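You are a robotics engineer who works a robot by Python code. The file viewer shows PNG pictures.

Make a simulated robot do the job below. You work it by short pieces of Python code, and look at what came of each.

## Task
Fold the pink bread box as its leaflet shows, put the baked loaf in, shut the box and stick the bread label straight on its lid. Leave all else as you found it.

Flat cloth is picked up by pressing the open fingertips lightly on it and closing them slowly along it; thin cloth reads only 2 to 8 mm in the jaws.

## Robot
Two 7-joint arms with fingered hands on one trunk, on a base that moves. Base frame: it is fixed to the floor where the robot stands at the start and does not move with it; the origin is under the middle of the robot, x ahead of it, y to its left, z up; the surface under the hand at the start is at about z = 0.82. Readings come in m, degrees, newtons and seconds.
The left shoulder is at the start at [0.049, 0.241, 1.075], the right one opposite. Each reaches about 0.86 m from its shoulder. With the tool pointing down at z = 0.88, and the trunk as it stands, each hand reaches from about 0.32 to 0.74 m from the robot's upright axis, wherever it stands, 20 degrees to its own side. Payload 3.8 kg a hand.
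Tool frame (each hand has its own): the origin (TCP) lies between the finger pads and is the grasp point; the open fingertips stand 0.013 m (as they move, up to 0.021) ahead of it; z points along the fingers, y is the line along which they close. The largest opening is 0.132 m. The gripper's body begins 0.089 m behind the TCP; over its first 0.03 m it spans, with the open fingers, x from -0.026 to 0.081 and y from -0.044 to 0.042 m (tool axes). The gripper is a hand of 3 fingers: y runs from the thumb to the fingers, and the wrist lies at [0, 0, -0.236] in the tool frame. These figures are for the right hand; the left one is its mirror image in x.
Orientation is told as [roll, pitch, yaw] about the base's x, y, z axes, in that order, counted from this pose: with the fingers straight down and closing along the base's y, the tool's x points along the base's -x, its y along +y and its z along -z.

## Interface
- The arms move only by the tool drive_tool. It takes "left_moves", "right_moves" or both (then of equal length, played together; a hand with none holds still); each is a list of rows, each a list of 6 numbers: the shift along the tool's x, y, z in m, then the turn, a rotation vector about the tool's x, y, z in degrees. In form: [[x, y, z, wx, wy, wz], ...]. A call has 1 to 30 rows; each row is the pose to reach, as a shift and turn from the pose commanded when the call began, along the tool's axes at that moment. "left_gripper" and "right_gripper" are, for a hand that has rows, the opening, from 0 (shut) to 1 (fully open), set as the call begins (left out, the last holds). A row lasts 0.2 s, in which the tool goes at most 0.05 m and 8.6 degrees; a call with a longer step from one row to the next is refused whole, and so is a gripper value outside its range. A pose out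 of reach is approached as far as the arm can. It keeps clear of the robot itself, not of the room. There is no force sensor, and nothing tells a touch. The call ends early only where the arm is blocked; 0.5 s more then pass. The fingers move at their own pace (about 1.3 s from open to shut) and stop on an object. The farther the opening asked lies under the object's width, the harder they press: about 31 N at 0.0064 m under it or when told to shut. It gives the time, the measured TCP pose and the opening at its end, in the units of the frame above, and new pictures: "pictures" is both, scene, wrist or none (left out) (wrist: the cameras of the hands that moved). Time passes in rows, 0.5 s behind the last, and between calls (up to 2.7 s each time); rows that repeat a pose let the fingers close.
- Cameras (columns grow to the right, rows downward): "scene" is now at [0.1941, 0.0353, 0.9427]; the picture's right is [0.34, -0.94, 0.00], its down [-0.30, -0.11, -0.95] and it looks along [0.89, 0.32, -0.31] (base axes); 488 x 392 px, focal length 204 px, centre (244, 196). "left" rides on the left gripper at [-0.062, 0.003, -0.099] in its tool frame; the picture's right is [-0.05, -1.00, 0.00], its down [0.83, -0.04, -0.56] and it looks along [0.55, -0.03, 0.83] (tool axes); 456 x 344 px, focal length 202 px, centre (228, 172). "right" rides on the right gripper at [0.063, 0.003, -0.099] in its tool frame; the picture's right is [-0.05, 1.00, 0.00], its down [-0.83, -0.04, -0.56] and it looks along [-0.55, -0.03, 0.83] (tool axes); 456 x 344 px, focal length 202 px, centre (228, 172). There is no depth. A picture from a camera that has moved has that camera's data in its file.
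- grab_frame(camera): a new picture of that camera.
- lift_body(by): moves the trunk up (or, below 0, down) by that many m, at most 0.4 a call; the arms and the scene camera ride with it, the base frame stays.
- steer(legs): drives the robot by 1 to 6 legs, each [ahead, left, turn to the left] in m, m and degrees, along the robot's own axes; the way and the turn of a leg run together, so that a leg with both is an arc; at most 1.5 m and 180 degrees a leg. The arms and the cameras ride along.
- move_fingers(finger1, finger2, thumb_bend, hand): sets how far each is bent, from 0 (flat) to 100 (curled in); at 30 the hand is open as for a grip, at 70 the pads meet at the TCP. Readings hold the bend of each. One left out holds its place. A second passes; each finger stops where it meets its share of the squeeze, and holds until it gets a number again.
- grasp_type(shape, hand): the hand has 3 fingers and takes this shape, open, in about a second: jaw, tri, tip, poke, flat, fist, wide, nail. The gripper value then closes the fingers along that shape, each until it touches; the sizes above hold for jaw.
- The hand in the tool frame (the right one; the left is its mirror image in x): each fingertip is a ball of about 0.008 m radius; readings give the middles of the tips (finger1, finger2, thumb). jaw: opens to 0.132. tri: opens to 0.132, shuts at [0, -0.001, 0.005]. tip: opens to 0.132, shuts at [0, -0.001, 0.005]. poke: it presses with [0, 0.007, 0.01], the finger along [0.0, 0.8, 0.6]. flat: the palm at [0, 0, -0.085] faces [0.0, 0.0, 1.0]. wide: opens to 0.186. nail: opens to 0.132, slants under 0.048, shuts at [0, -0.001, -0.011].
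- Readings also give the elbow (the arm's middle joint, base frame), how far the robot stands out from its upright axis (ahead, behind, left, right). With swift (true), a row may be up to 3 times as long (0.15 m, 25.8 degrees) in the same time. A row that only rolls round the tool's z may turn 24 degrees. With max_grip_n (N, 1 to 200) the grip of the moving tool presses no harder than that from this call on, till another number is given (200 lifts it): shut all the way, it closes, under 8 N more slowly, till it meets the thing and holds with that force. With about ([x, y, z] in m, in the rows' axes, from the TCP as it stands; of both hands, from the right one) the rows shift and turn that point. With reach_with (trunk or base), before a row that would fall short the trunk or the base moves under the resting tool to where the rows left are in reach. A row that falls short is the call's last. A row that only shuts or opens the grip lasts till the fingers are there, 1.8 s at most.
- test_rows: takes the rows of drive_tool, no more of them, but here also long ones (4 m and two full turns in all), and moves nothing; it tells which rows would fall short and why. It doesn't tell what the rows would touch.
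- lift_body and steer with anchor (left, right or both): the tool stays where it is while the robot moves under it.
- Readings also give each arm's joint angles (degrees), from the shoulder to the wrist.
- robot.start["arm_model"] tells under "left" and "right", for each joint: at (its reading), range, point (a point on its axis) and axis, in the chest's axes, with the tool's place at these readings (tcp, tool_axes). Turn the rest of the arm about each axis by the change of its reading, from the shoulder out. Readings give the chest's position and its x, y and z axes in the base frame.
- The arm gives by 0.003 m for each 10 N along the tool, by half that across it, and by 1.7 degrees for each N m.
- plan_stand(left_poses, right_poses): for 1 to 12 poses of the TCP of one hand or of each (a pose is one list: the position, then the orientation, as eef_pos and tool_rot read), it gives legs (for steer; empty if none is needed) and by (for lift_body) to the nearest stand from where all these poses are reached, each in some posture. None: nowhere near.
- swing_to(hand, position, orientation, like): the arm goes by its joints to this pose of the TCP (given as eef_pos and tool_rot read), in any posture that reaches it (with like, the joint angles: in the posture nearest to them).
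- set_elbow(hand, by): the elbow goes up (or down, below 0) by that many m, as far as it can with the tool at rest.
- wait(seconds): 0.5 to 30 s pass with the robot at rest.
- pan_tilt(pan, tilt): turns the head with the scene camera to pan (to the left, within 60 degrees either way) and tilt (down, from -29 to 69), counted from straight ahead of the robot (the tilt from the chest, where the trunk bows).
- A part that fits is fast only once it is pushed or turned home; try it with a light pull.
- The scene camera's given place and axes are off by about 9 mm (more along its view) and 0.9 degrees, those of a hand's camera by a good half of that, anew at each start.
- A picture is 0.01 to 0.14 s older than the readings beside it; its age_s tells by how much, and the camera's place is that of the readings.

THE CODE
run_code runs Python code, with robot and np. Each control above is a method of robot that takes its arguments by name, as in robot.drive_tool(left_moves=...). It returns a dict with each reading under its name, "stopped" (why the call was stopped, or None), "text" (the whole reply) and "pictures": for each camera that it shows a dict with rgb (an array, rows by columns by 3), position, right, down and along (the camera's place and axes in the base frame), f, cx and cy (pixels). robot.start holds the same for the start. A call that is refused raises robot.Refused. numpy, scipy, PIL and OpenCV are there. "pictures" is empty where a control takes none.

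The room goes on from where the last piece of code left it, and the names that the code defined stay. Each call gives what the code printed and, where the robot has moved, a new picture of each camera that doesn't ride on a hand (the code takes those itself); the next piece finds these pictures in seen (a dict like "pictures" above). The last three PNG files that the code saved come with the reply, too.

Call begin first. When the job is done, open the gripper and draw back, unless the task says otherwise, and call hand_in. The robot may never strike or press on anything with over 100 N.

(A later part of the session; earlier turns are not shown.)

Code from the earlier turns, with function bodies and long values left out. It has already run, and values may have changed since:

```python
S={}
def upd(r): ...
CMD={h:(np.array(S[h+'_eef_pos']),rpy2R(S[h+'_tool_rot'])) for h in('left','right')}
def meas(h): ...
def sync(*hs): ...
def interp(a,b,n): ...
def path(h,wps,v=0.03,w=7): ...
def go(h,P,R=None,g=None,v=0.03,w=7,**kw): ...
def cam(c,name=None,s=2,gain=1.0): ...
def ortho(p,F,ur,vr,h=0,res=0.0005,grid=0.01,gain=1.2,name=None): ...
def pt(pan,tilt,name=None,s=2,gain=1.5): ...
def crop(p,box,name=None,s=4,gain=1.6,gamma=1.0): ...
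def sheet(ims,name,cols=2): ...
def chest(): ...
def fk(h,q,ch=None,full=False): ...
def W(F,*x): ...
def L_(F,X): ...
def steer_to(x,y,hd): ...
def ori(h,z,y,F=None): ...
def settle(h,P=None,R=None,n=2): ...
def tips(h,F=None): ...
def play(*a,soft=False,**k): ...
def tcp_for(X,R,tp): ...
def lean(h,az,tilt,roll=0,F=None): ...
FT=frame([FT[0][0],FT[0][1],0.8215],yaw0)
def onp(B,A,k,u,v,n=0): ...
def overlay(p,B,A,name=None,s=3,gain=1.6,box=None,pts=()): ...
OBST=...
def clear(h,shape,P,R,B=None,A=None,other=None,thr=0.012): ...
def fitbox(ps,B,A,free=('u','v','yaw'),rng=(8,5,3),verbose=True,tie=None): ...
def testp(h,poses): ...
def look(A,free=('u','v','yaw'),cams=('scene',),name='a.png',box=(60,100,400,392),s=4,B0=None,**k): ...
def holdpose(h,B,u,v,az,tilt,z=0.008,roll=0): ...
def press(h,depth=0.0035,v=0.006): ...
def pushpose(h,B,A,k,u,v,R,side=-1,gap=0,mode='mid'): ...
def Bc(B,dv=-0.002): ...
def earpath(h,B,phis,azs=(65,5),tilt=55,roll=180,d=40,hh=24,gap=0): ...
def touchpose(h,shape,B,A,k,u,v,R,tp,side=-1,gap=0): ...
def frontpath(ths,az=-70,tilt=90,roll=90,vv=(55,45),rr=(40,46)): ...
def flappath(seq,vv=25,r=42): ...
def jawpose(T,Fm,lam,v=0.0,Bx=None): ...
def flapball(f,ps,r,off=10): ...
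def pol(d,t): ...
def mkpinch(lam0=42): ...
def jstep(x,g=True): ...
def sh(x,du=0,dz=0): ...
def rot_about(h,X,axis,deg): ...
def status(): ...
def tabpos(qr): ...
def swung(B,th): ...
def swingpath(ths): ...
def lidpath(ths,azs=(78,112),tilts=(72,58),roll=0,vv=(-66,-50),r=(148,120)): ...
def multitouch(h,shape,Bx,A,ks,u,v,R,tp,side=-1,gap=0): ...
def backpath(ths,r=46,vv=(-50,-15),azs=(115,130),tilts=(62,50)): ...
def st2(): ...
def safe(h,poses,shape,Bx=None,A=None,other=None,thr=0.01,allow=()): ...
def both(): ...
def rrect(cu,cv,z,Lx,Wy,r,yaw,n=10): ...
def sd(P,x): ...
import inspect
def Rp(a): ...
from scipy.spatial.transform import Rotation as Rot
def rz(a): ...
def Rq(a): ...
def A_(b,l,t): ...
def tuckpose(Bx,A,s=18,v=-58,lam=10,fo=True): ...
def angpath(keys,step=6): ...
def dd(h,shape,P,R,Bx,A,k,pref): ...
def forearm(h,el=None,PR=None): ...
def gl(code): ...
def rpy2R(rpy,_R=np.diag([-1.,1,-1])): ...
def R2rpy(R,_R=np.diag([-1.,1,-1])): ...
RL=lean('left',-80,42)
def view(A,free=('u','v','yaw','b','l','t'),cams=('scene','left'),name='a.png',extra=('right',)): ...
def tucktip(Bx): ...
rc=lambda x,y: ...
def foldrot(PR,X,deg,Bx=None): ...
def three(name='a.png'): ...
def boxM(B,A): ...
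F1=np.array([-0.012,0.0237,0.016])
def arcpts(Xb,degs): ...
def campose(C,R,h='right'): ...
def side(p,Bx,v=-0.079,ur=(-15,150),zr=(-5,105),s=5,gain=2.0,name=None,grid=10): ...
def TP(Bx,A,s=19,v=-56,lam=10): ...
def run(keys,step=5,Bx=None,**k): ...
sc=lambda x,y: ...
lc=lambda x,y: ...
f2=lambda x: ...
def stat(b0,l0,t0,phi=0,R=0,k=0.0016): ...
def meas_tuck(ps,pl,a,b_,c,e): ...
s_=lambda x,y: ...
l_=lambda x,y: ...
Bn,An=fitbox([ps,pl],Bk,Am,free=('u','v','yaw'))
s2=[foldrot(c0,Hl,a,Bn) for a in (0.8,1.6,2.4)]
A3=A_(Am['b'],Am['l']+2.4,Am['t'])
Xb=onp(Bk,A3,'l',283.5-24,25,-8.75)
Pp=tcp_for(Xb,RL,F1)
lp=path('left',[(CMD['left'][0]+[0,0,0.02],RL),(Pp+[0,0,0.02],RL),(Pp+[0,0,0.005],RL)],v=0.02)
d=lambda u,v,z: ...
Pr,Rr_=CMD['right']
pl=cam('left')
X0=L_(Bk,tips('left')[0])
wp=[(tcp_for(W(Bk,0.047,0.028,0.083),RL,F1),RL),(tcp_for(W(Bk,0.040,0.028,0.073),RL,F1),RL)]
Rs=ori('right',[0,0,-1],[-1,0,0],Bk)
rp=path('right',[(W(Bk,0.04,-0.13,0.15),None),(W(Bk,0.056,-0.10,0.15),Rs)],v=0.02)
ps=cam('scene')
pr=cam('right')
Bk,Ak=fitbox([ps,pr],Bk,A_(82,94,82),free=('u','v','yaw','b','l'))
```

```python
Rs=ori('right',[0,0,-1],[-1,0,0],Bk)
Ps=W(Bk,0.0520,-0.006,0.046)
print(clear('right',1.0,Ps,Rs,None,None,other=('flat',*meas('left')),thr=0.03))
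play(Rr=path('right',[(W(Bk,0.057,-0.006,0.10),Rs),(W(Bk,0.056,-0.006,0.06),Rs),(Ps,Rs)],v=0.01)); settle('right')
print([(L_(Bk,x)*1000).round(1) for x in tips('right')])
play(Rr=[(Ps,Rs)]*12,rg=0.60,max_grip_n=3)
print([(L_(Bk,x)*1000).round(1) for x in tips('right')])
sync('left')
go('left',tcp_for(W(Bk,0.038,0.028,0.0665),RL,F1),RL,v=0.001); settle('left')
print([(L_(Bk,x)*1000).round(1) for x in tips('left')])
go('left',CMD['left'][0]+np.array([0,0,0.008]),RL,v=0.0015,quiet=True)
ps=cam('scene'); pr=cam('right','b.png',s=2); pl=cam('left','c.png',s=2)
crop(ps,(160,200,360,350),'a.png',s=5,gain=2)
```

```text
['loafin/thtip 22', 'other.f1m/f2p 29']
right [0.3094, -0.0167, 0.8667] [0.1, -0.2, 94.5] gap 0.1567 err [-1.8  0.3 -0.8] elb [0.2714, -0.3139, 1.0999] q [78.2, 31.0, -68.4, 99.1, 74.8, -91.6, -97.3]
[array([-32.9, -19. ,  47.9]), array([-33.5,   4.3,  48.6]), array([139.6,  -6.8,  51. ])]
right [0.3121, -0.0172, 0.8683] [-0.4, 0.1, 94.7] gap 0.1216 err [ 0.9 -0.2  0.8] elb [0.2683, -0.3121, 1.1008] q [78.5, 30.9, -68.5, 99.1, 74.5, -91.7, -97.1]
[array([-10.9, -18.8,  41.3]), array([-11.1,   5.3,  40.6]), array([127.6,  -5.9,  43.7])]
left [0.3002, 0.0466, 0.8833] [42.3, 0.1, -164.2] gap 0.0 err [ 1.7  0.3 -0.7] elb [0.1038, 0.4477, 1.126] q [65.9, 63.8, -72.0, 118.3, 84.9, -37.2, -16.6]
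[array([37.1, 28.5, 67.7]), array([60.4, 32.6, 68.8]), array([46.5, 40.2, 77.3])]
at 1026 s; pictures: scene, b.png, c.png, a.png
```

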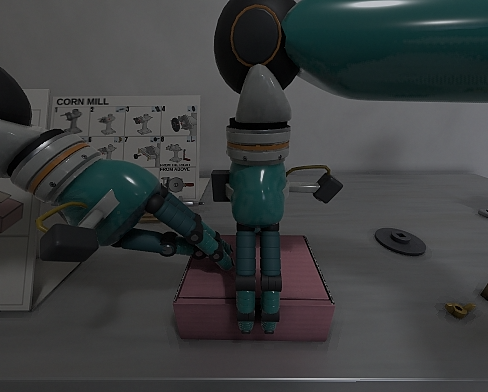

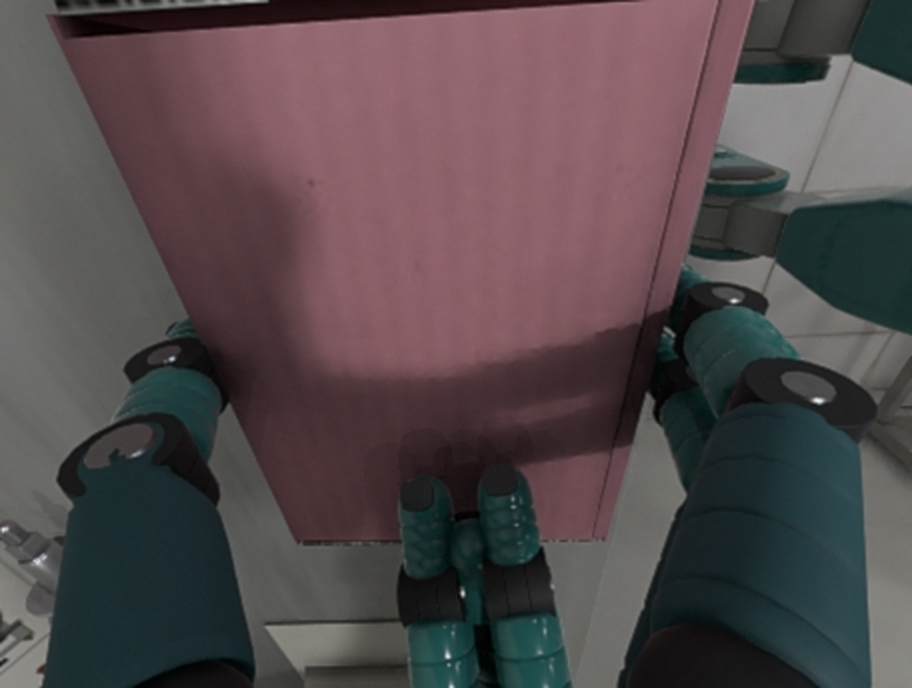

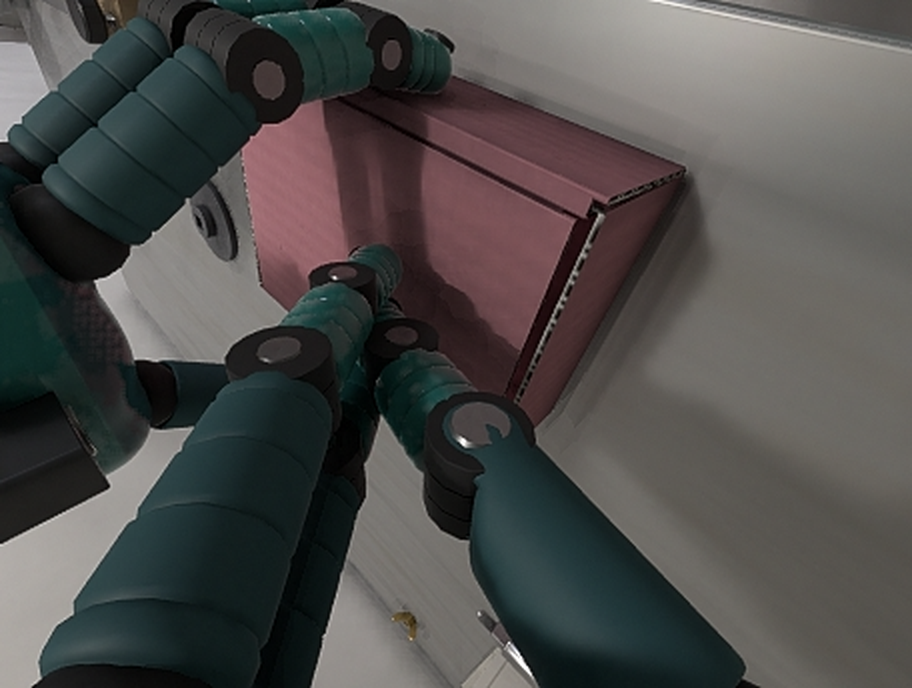

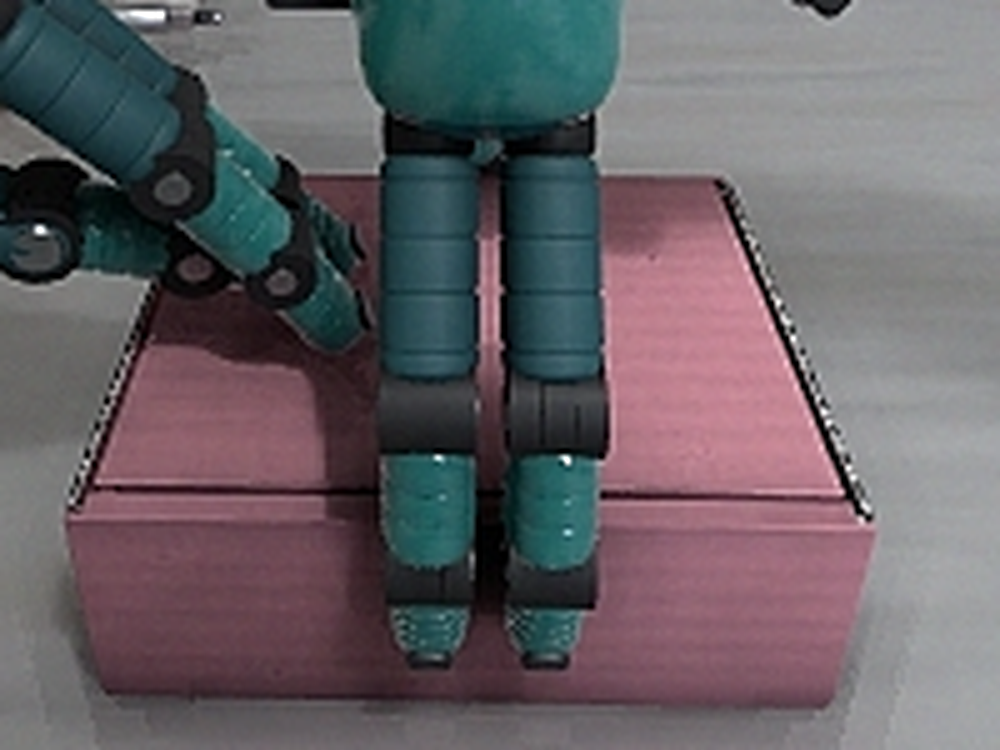

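```python
lp=path('left',[(CMD['left'][0]+d(0,0.03,0.02),RL),(W(FT,0.09,0.16,0.11),RL)],v=0.02)
safe('left',lp,'flat',None,None,other=(1.0,*meas('right')),thr=0.012); play(L=lp)
play(Rr=[CMD['right']]*4,rg=0.55,max_grip_n=7); print([(L_(Bk,x)*1000).round(1) for x in tips('right')])
ps=cam('scene'); pl=cam('left')
Bk,Ak=fitbox([ps,pl],Bk,A_(90,90,88),free=('u','v','yaw'))
sync('right'); C0=CMD['right']; piv=W(Bk,-0.006,0,-0.0015)
def tipped(a,lift=0.010):
    P,R=foldrot(C0,piv,a,Bk); return P+d(0.0027*a,0,lift),R
tp_=[tipped(0,l_) for l_ in (0.002,0.005,0.010)]+[tipped(a) for a in np.arange(2,38.1,2)]
for T in tp_[::7]: print(L_(FT,T[0]-T[1][:,2]*0.236).round(3),clear('right',1.0,*T,None,None,other=('flat',*meas('left')),thr=0.02))
print(testp('right',tp_))
sheet([overlay(p,Bk,Ak,None,s=2) for p in (ps,pl)],'a.png',cols=2)
```

```text
left [0.2951, 0.1529, 0.933] [42.0, 0.0, -164.4] gap 0.0 err [0.2 0.6 1.5] elb [0.0316, 0.4939, 1.1782] q [61.6, 80.9, -63.5, 118.2, 111.0, -42.5, -42.7]
right [0.3123, -0.0172, 0.8682] [-0.4, 0.1, 94.7] gap 0.1191 err [ 1.1 -0.2  0.7] elb [0.266, -0.3145, 1.1025] q [78.3, 30.8, -68.6, 98.8, 74.5, -91.6, -97.3]
[array([ -9. , -19. ,  41.6]), array([-9.2,  6.1, 40.1]), array([127.8,  -5.9,  43.6])]
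fit {'u': 40.5, 'v': -3.1, 'yaw': -1.6} med 0.67 {'floor': 58, 'sL': 50, 'eL': 9, 'f': 70, 'r': 2, 'b': 47, 'l': 95, 'sR': 48, 'eR': 6}
[ 0.089 -0.01   0.285] []
[ 0.066 -0.009  0.298] []
[ 0.034 -0.008  0.29 ] ['loafin/f2tip 1']
[ 0.005 -0.008  0.266] ['loafin/f1m -9']
every row is in reach
at 1029 s; pictures: scene, a.png
```

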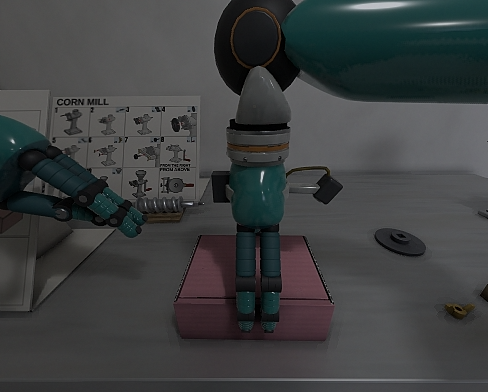

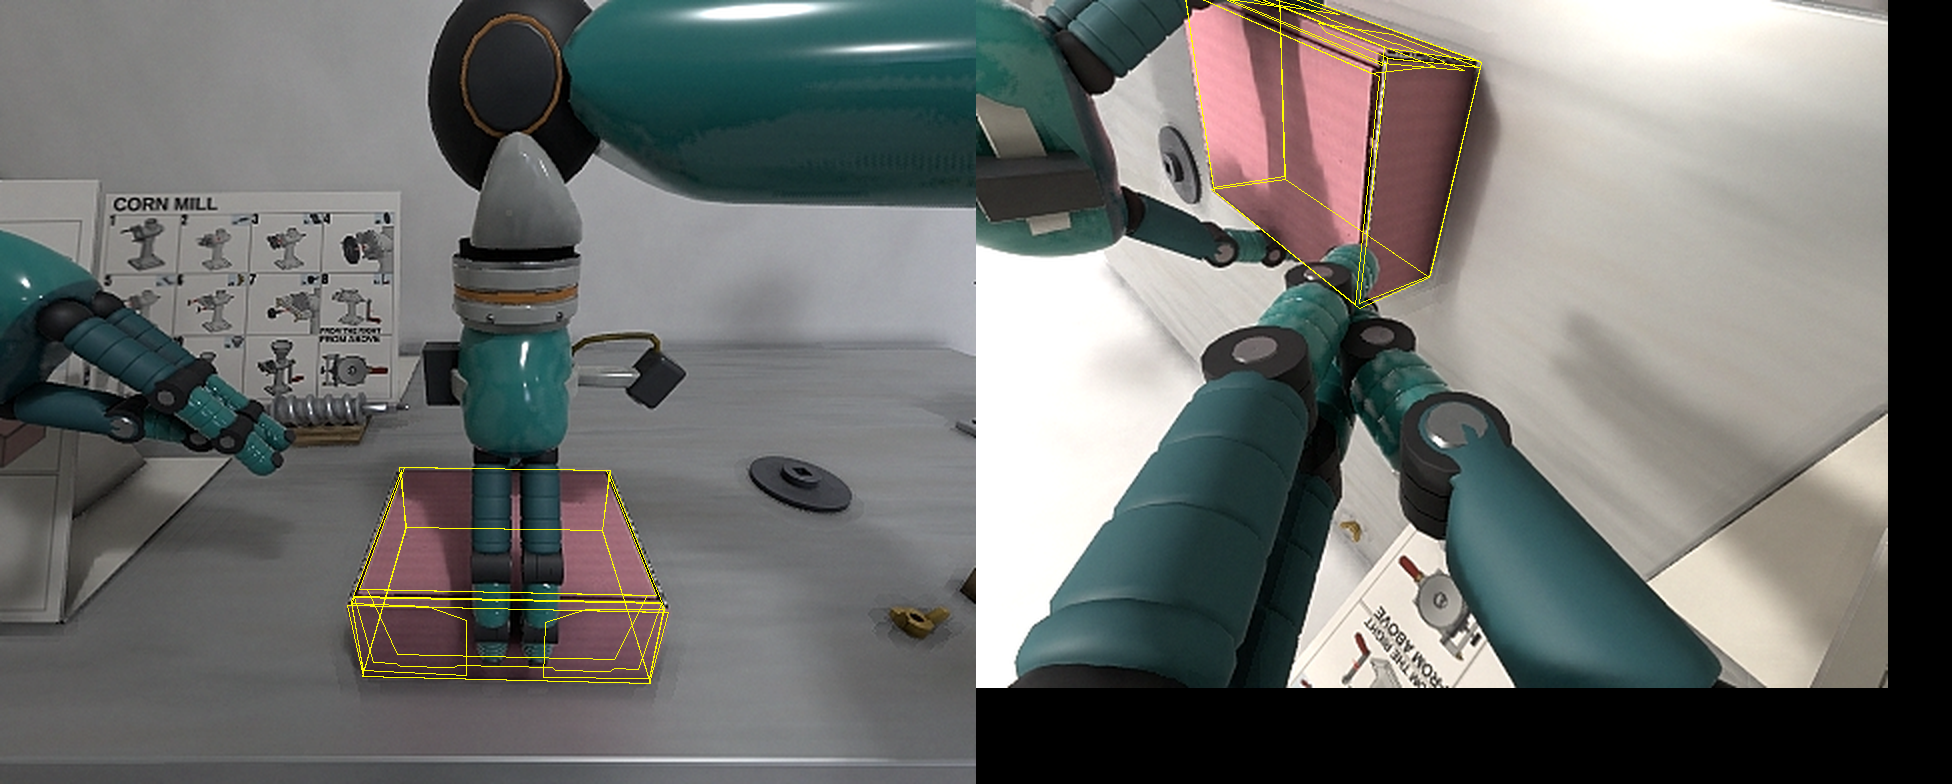

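```python
OBST.pop('loafin',None)
pr0=cam('right')
play(Rr=tp_[:3]); pr1=cam('right'); print(S['right_finger_gap'])
df=np.abs(pr0['rgb'].astype(float)-pr1['rgb'])[0:30,20:60].mean(); print('diff',df)
play(Rr=tp_[3:12]); ps1=cam('scene'); pl1=cam('left'); print(S['right_finger_gap'])
play(Rr=tp_[12:]); upd(robot.wait(seconds=1)); print(S['right_finger_gap'])
ps=cam('scene','a.png',s=2,gain=1.5); pl=cam('left','b.png',s=2,gain=1.3); pr=cam('right')
sheet([crop(p,(0,0,456,344),None,s=1.5,gain=1.3) for p in (pr0,pr1,pr)],'c.png',cols=3)
```

```text
right [0.3101, -0.015, 0.8773] [-0.3, 0.0, 94.6] gap 0.1192 err [-2.2  2.2 -0.9] elb [0.2698, -0.312, 1.1103] q [79.1, 30.9, -67.9, 99.1, 75.5, -92.5, -97.0]
0.1192
diff 1.936388888888889
right [0.3425, -0.0157, 0.8934] [-18.3, 0.2, 94.4] gap 0.1192 err [-0.7 -0.7  0.1] elb [0.2719, -0.3196, 1.119] q [81.1, 33.0, -71.8, 108.2, 59.3, -91.1, -88.8]
0.1192
right [0.373, -0.0118, 0.9011] [-38.5, 0.7, 94.2] gap 0.1197 err [-0.1  1.2 -1.7] elb [0.2737, -0.3157, 1.1221] q [81.7, 32.5, -79.5, 114.1, 37.4, -92.7, -79.6]
0.1197
Traceback (most recent call last):
  File "code150", line 8, in <module>
    sheet([crop(p,(0,0,456,344),None,s=1.5,gain=1.3) for p in (pr0,pr1,pr)],'c.png',cols=3)
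           ~~~~^^^^^^^^^^^^^^^^^^^^^^^^^^^^^^^^^^^^^
  File "code15", line 11, in crop
    im=Image.fromarray(a).crop(box); im=im.resize((im.width*s,im.height*s),Image.LANCZOS)
                                        ~~~~~~~~~^^^^^^^^^^^^^^^^^^^^^^^^^^^^^^^^^^^^^^^^
TypeError: 'float' object cannot be interpreted as an integer
at 1035 s; pictures: scene, a.png, b.png
```

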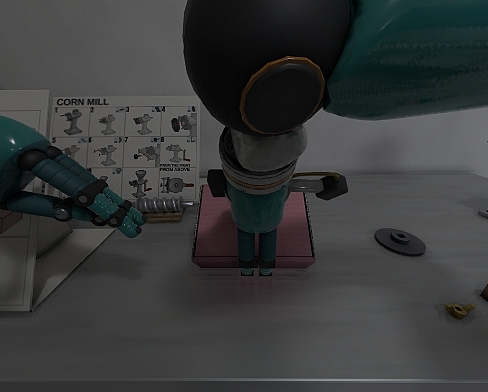

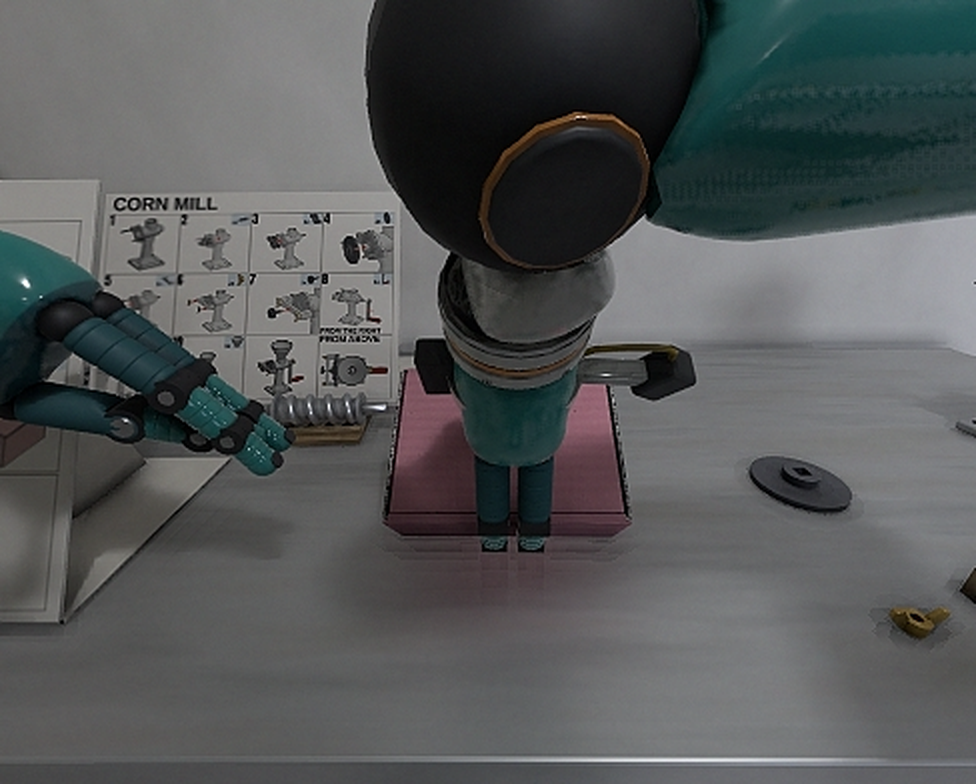

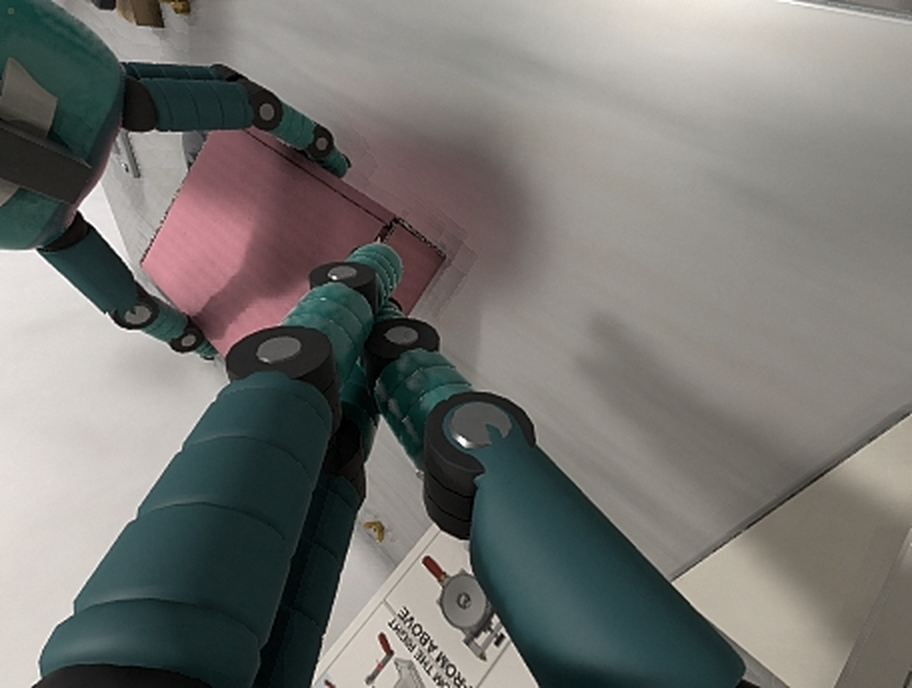

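```python
crop(pl,(170,95,230,145),'a.png',s=14,gain=2.0)
sheet([crop(p,(0,0,456,344),None,s=1,gain=1.3) for p in (pr0,pr1,pr)],'c.png',cols=3)
Q=Rot.from_rotvec(-Bk[1][:,1]*np.radians(38.3)).as_matrix()
Bt=(foldrot((Bk[0],Bk[1]),piv,38.3,Bk)[0]+d(0.0027*38,0,0.0085),Q@Bk[1])
print(L_(Bt,pl['position']))
overlay(pl,Bt,Ak,'b.png',s=2)
```

```text
[0.0073 0.2135 0.2175]
at 1035 s; pictures: a.png, c.png, b.png
```

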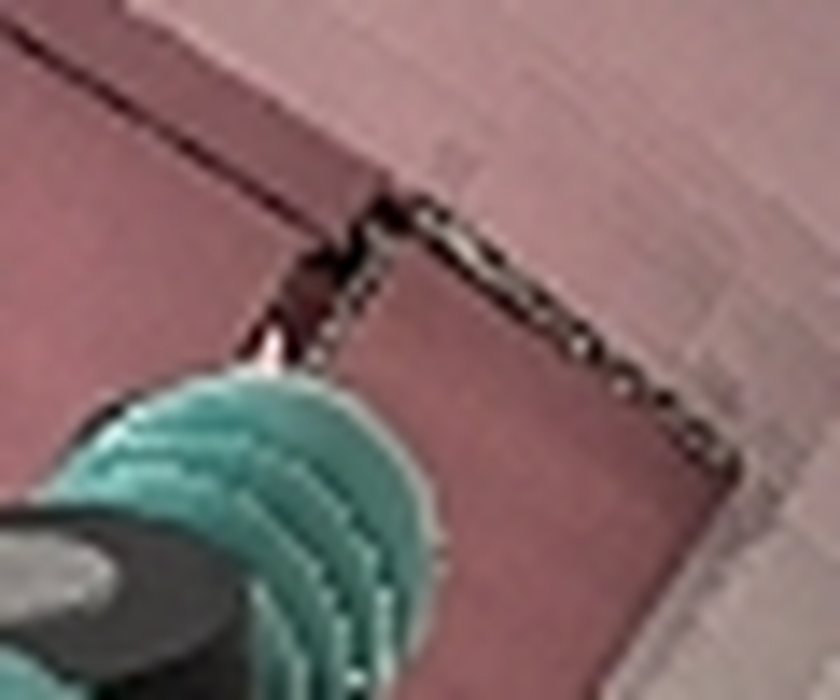

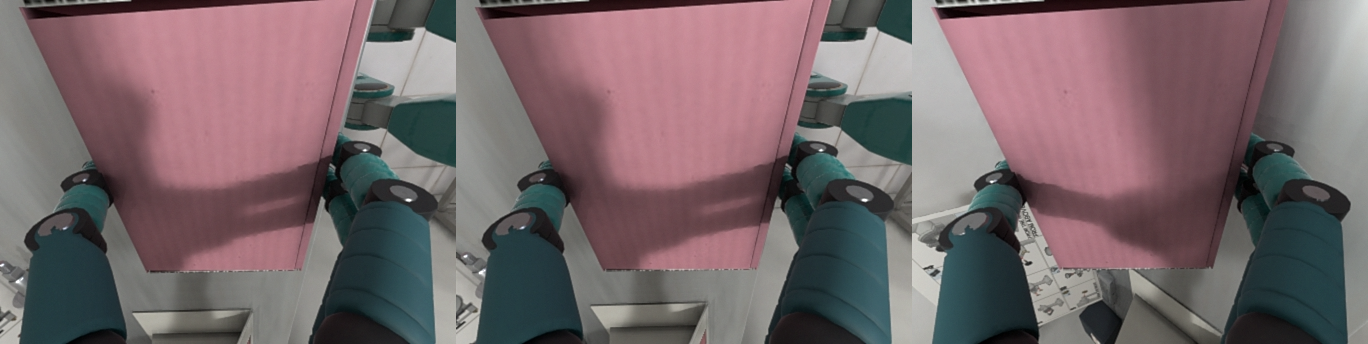

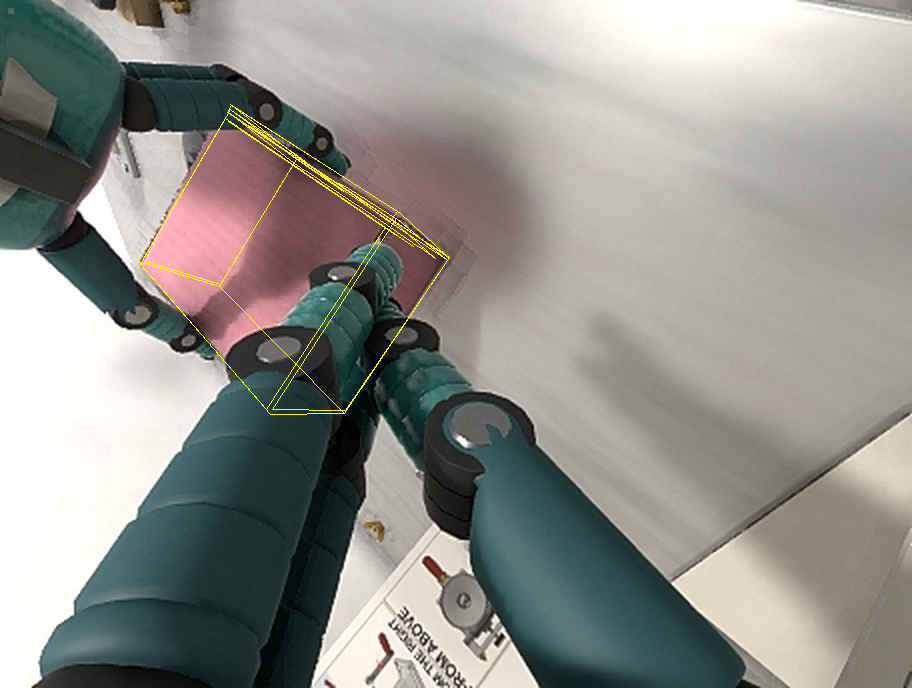

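```python
back=[tipped(a) for a in np.arange(36,-0.1,-2)]+[tipped(0,l_) for l_ in (0.007,0.004,0.002)]
play(Rr=back); settle('right')
go('right',C0[0]+np.array([0,0,-0.0003]),C0[1],v=0.001); settle('right')
ps=cam('scene'); pl=cam('left')
Bk,Ak=fitbox([ps,pl],Bk,A_(90,90,88),free=('u','v','yaw','z'))
Bk=(np.r_[Bk[0][:2],0.8215],Bk[1])
crop(pl,(150,10,260,160),'b.png',s=6,gain=2.0)
lp=path('left',[(tcp_for(W(Bk,0.032,0.06,0.10),RL,F1),RL),(tcp_for(W(Bk,0.032,0.035,0.077),RL,F1),RL)],v=0.015)
safe('left',lp,'flat',Bk,Ak,other=(1.0,*meas('right')),thr=0.006); play(L=lp); settle('left')
ims=[];ims2=[]
play(Rr=[CMD['right']]*3,rg=0.55,max_grip_n=2,quiet=True)
for g in (None,0.68,0.72,0.80):
    if g: play(Rr=[CMD['right']]*4,rg=g,quiet=True)
    print(S['right_finger_gap'],[(L_(Bk,x)*1000).round(1) for x in tips('right')])
    ps=cam('scene'); pl=cam('left')
    ims.append(crop(ps,(160,220,360,350),None,s=3,gain=2)); ims2.append(crop(pl,(110,20,380,260),None,s=2,gain=1.3))
sheet(ims,'a.png',cols=2); sheet(ims2,'c.png',cols=2)
```

```text
right [0.3124, -0.0162, 0.8695] [-0.1, 0.3, 94.5] gap 0.1196 err [ 0.1  1.  -0.7] elb [0.267, -0.3088, 1.1044] q [78.7, 30.6, -68.7, 98.4, 74.9, -91.8, -97.5]
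right [0.313, -0.0183, 0.8684] [-0.8, -0.1, 95.1] gap 0.1196 err [ 0.7 -1.1  0.5] elb [0.2673, -0.3165, 1.1026] q [78.2, 31.3, -68.7, 99.5, 74.3, -91.2, -97.6]
fit {'u': 39.7, 'v': -2.5, 'yaw': -1.8, 'z': 1.0} med 0.54 {'floor': 57, 'sL': 43, 'eL': 6, 'f': 70, 'r': 2, 'b': 47, 'l': 96, 'sR': 49, 'eR': 6}
left [0.2917, 0.0505, 0.8969] [41.8, 0.0, -164.7] gap 0.0 err [-2.5 -2.7  2.4] elb [0.096, 0.452, 1.1378] q [66.4, 65.6, -71.7, 120.3, 86.1, -38.1, -16.6]
0.1211 [array([-12.3, -20.5,  40.9]), array([-13. ,   3.7,  40.4]), array([124.8,  -6.1,  43.8])]
0.1233 [array([-12.1, -18. ,  40. ]), array([-13.5,   5.2,  40.7]), array([130.1,  -4.5,  43.6])]
0.1328 [array([-22.9, -18.4,  42. ]), array([-23.1,   5.9,  41.4]), array([128.3,  -4.5,  42.9])]
0.146 [array([-29.7, -18.1,  45.6]), array([-30.2,   6. ,  45.2]), array([135.6,  -4.5,  47.9])]
at 1054 s; pictures: scene, b.png, a.png, c.png
```

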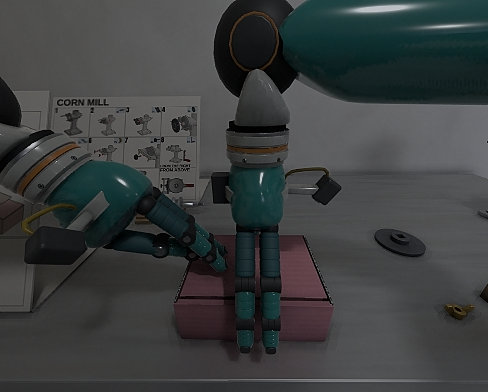

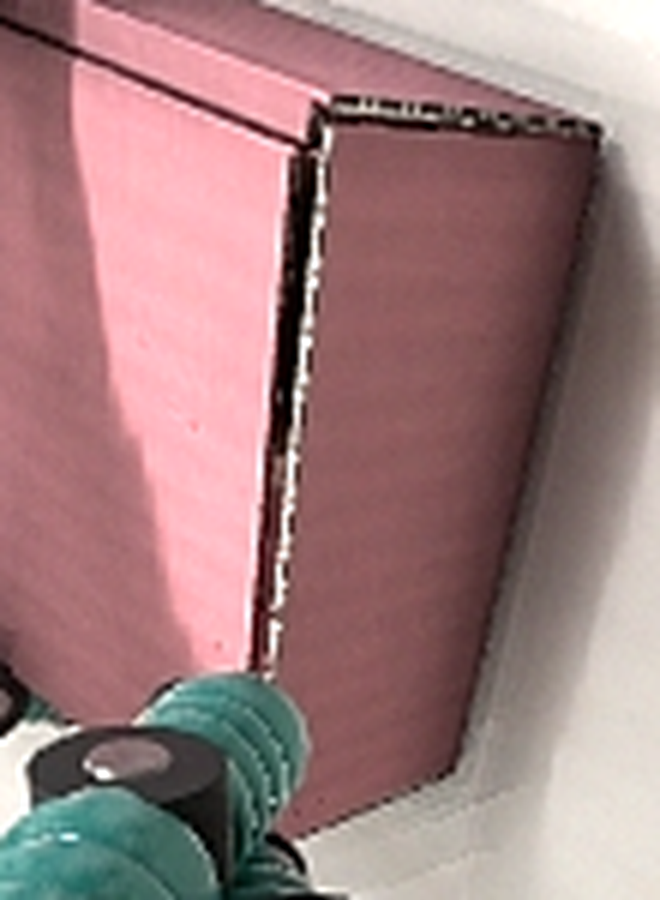

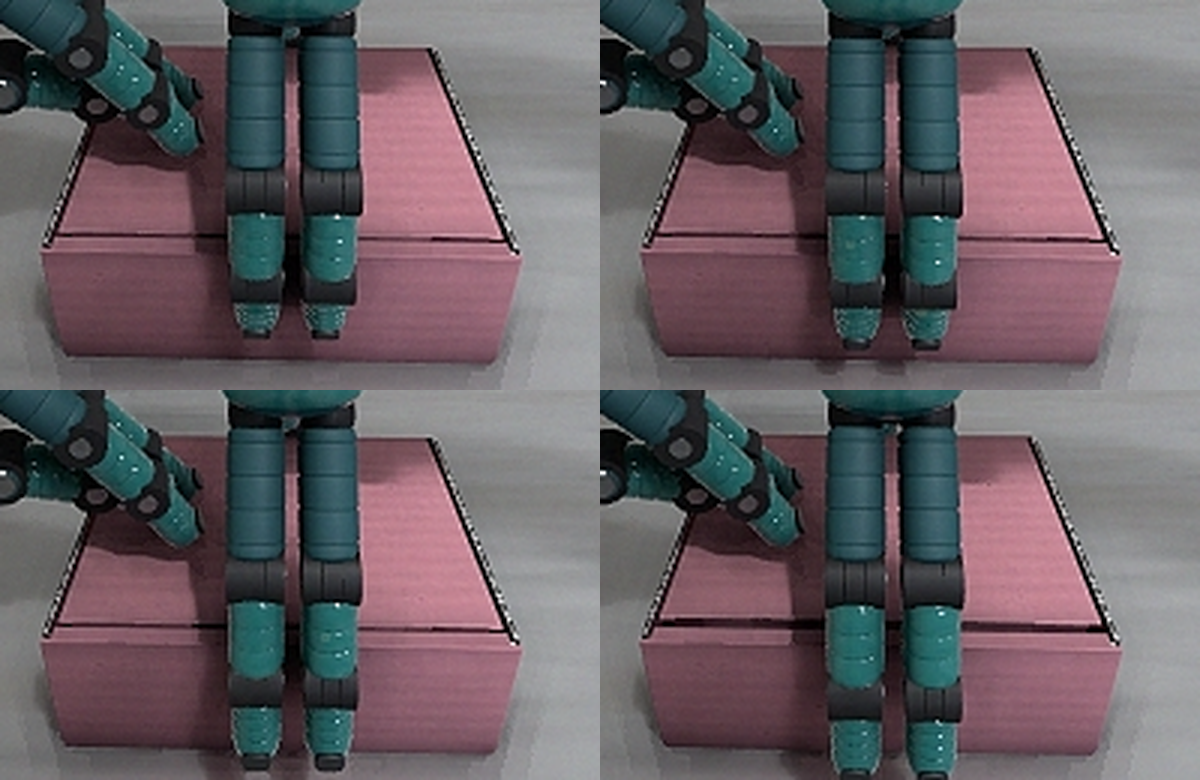

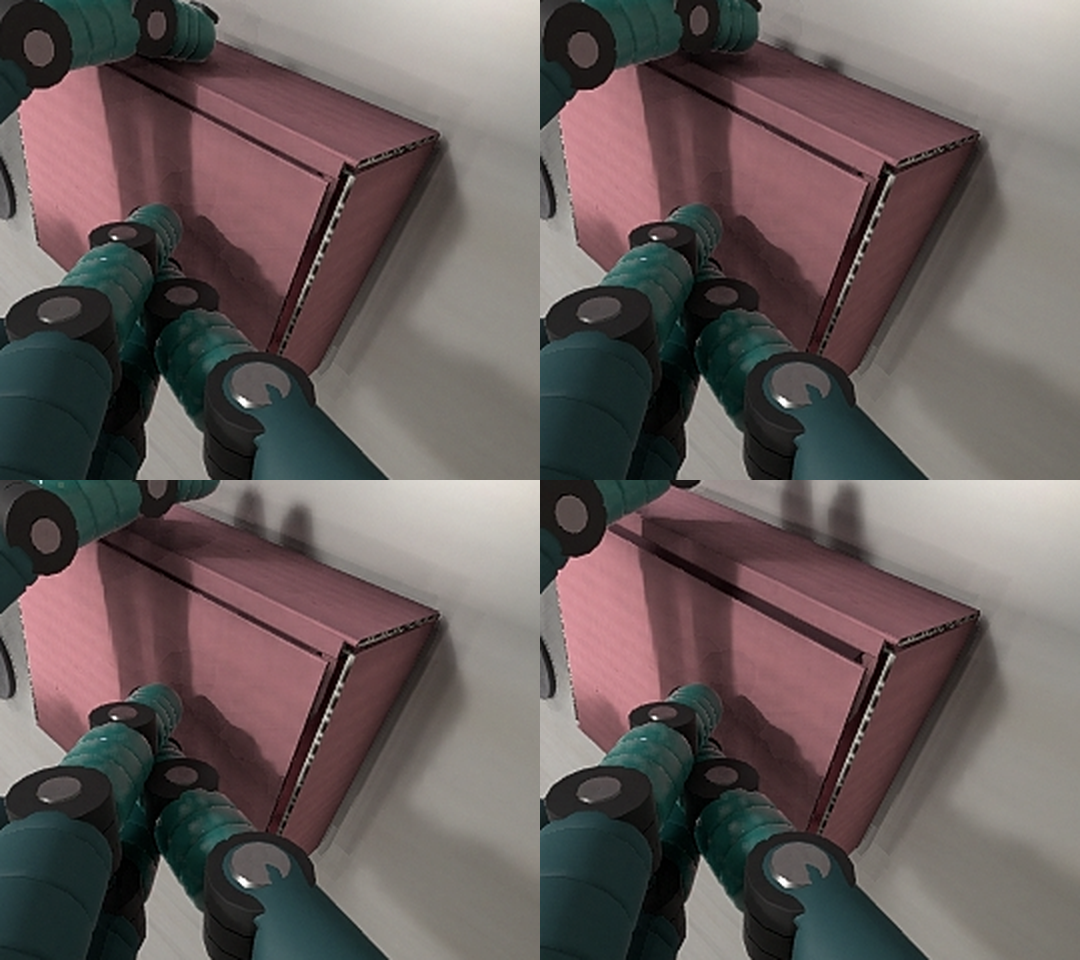

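```python
d=lambda u,v,z: Bk[1]@np.array([u,v,z])
go('right',CMD['right'][0]+np.array([0,0,0.065]),None,v=0.012,quiet=True)
lp=path('left',[(CMD['left'][0]+d(0,0.03,0.02),RL),(W(FT,0.09,0.16,0.11),RL)],v=0.02); play(L=lp,quiet=True)
upd(robot.grasp_type(shape='jaw',hand='right')); sync('right')
t=np.radians(46); Rside=ori('right',[0,np.cos(t),-np.sin(t)],[-1,0,0],Bk)
Pside=campose(W(Bk,0.055,-0.235,0.105),Rside)
Ak=A_(88,92,85)
rp=path('right',[(W(Bk,0.056,-0.13,0.12),Rs),(Pside+[0,0,0.02],Rside),(Pside,Rside)],v=0.02)
safe('right',rp,1.0,Bk,Ak,other=('flat',*meas('left')),thr=0.012)
play(Rr=rp,rg=1.0); settle('right')
ps=cam('scene'); pr0=cam('right')
Bk,Ak=fitbox([ps,pr0],Bk,Ak,free=('u','v','yaw','b','l'))
upd(robot.wait(seconds=30)); upd(robot.wait(seconds=15))
ps=cam('scene'); pr=cam('right')
_,Ak=fitbox([ps,pr],Bk,Ak,free=('b','l'))
sheet([side(p,Bk,zr=(-5,90),gain=1.7) for p in (pr0,pr)],'a.png',cols=2); crop(ps,(160,200,360,350),'b.png',s=5,gain=2)
```

```text
right [0.3276, -0.1332, 0.8977] [-0.2, -43.8, 94.3] gap 0.132 err [ 1.1 -2.  -1.3] elb [0.1428, -0.5224, 1.0744] q [45.3, 63.8, -42.6, 110.0, 101.8, -58.6, -138.5]
fit {'u': 41.1, 'v': -2.8, 'yaw': -1.1, 'b': 91.4, 'l': 88.4} med 0.55 {'floor': 36, 'sL': 56, 'eL': 9, 'f': 98, 'r': 37, 'b': 80, 'l': 128, 'sR': 33, 'eR': 8, 'i': 2, 't': 1}
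fit {'b': 91.4, 'l': 88.5} med 0.53 {'floor': 36, 'sL': 53, 'eL': 7, 'f': 98, 'r': 36, 'b': 79, 'l': 129, 'sR': 31, 'eR': 7, 'i': 2, 't': 2}
at 1108 s; pictures: scene, a.png, b.png
```

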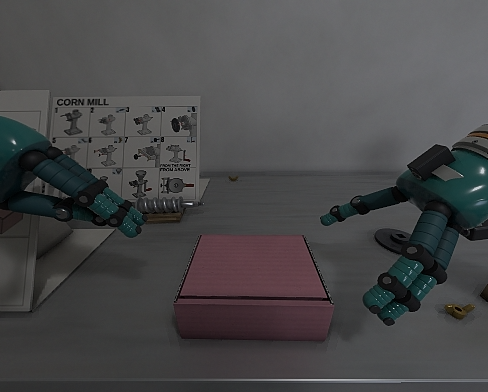

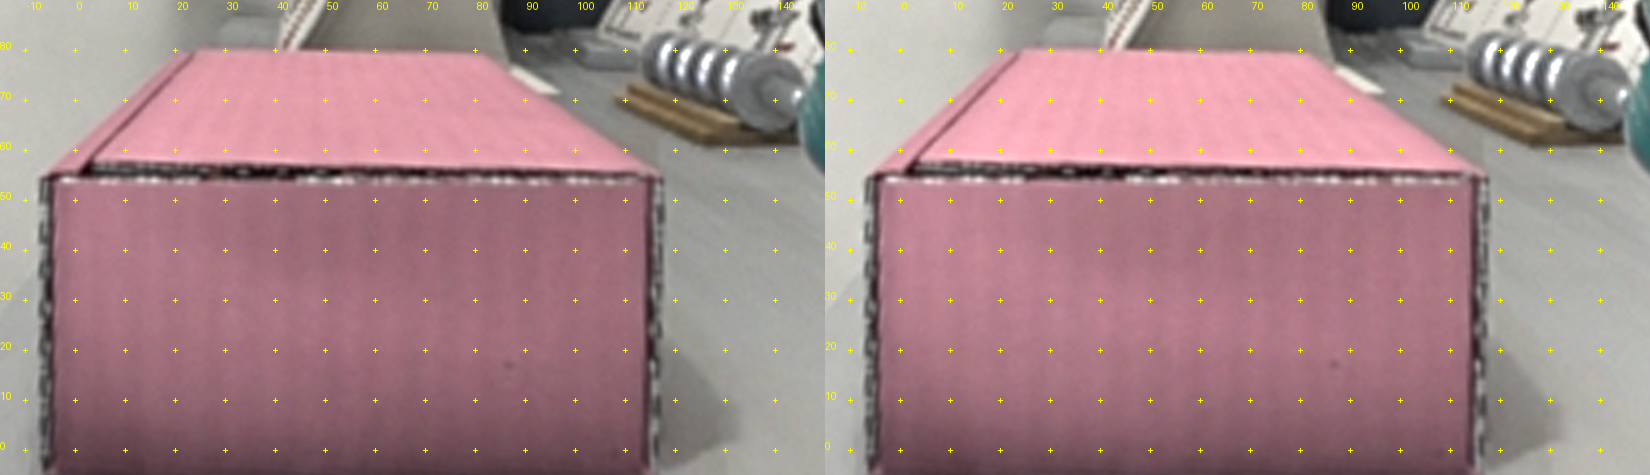

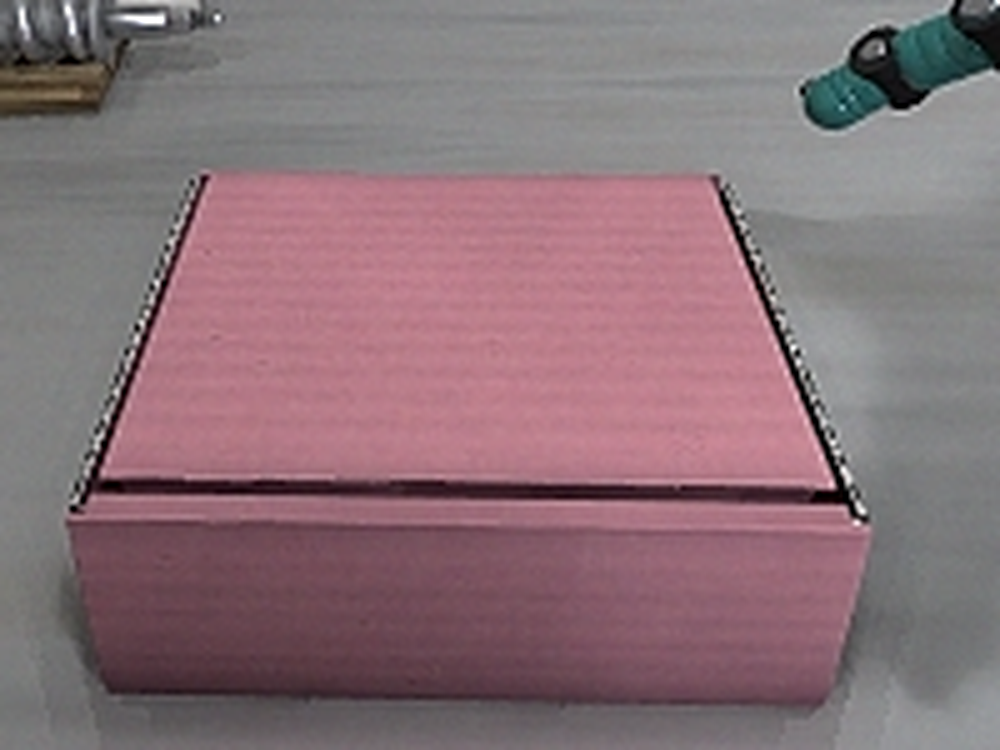

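```python
BOX=Bk; ANG=A_(90,90,88)
go('right',CMD['right'][0]+d(0,-0.04,0.08),None,v=0.02,quiet=True)
upd(robot.grasp_type(shape='jaw',hand='left')); sync('left')
Rv=lean('left',-70,35)
lp=path('left',[(W(FT,0.06,0.13,0.17),RL)],v=0.02); safe('left',lp,1.0,BOX,ANG,thr=0.01); play(L=lp,lg=0.3)
print(S['stands out'],S['robot x, y, heading'],L_(FT,S['chest position']),S['trunk travel left (down, up)'])
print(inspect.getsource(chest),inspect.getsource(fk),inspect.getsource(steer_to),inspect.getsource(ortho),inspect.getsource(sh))
ps=pt(55,25,'a.png',s=2,gain=1.6)
```

```text
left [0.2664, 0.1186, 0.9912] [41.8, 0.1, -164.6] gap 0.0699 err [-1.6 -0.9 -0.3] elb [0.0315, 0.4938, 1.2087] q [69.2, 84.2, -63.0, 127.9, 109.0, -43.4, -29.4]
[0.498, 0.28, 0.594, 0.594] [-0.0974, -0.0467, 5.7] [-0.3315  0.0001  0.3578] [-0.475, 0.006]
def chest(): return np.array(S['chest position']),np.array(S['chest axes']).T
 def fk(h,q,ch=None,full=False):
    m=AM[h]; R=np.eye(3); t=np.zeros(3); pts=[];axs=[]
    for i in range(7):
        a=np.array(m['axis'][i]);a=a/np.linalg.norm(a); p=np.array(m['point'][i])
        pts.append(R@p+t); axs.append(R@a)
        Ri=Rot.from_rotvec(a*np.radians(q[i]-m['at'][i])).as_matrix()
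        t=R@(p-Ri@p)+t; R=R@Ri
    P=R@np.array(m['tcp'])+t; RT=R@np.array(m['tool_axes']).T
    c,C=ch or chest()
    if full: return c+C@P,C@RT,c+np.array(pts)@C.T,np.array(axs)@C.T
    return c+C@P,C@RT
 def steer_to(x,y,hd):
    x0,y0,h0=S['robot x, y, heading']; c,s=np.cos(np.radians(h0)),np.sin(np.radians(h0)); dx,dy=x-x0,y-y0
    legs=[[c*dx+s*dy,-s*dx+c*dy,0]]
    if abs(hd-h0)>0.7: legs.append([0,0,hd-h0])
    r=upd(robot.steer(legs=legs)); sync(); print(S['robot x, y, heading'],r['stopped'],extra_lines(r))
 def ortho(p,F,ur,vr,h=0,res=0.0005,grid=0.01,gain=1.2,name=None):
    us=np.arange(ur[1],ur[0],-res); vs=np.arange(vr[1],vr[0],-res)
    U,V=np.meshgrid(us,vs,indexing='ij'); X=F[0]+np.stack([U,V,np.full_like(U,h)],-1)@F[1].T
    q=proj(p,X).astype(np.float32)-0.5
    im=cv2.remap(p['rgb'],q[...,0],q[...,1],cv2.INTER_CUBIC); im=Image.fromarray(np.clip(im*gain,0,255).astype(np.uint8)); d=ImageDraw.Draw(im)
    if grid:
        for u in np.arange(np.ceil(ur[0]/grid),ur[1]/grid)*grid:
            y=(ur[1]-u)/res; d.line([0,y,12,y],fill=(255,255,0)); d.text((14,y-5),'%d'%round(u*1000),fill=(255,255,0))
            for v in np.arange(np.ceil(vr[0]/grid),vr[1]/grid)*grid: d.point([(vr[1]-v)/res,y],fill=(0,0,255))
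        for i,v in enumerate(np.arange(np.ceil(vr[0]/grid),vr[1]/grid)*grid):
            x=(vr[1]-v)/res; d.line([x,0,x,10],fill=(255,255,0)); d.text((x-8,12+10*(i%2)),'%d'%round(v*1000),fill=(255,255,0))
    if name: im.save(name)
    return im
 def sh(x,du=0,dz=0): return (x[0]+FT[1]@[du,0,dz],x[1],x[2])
at 1113 s; pictures: scene, a.png
```

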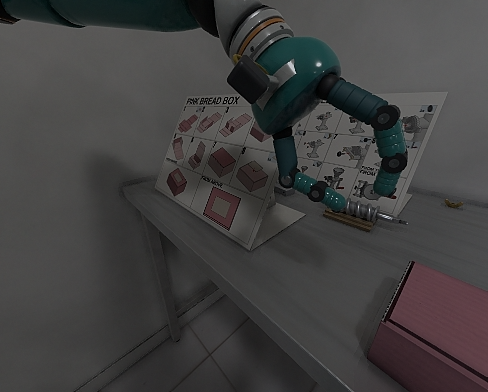

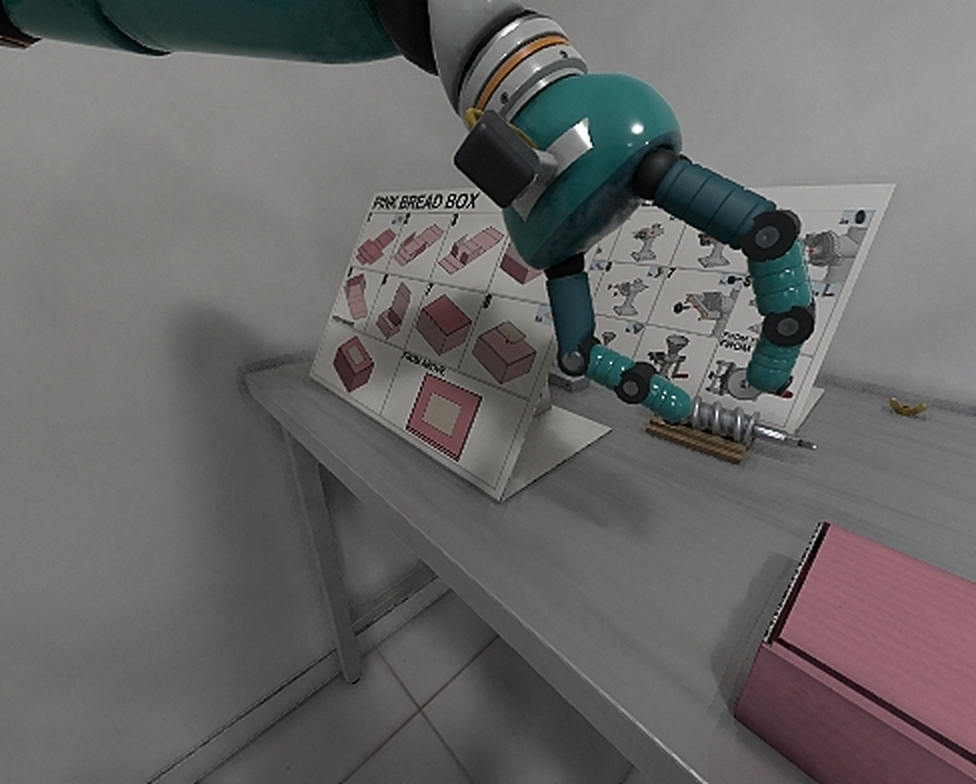

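```python
Rb=ori('right',[0,np.sin(np.radians(25)),-np.cos(np.radians(25))],[-1,0,0])
rp=path('right',[(W(FT,-0.02,-0.25,0.17),Rb),(W(FT,-0.10,-0.36,0.10),Rb)],v=0.03)
safe('right',rp,1.0,BOX,ANG,thr=0.02); play(Rr=rp); settle('right')
p1=cam('right','a.png',s=2,gain=1.2)
print(L_(FT,p1['position']))
q=np.array(S['right_joint angles']); print([L_(FT,x).round(3) for x in fk('right',q,None,True)[2]])
```

```text
right [0.1547, -0.3843, 0.9226] [0.1, -25.1, 95.6] gap 0.132 err [-1.6 -0.6  1.1] elb [-0.0672, -0.5857, 1.2907] q [84.6, 124.5, -105.8, 134.2, 118.3, -51.5, -172.5]
[-0.1014 -0.4583  0.1624]
[array([-0.311, -0.174,  0.355]), array([-0.289, -0.237,  0.369]), array([-0.312, -0.325,  0.403]), array([-0.341, -0.54 ,  0.47 ]), array([-0.255, -0.533,  0.42 ]), array([-0.099, -0.461,  0.313]), array([-0.099, -0.438,  0.263])]
at 1118 s; pictures: scene, a.png
```

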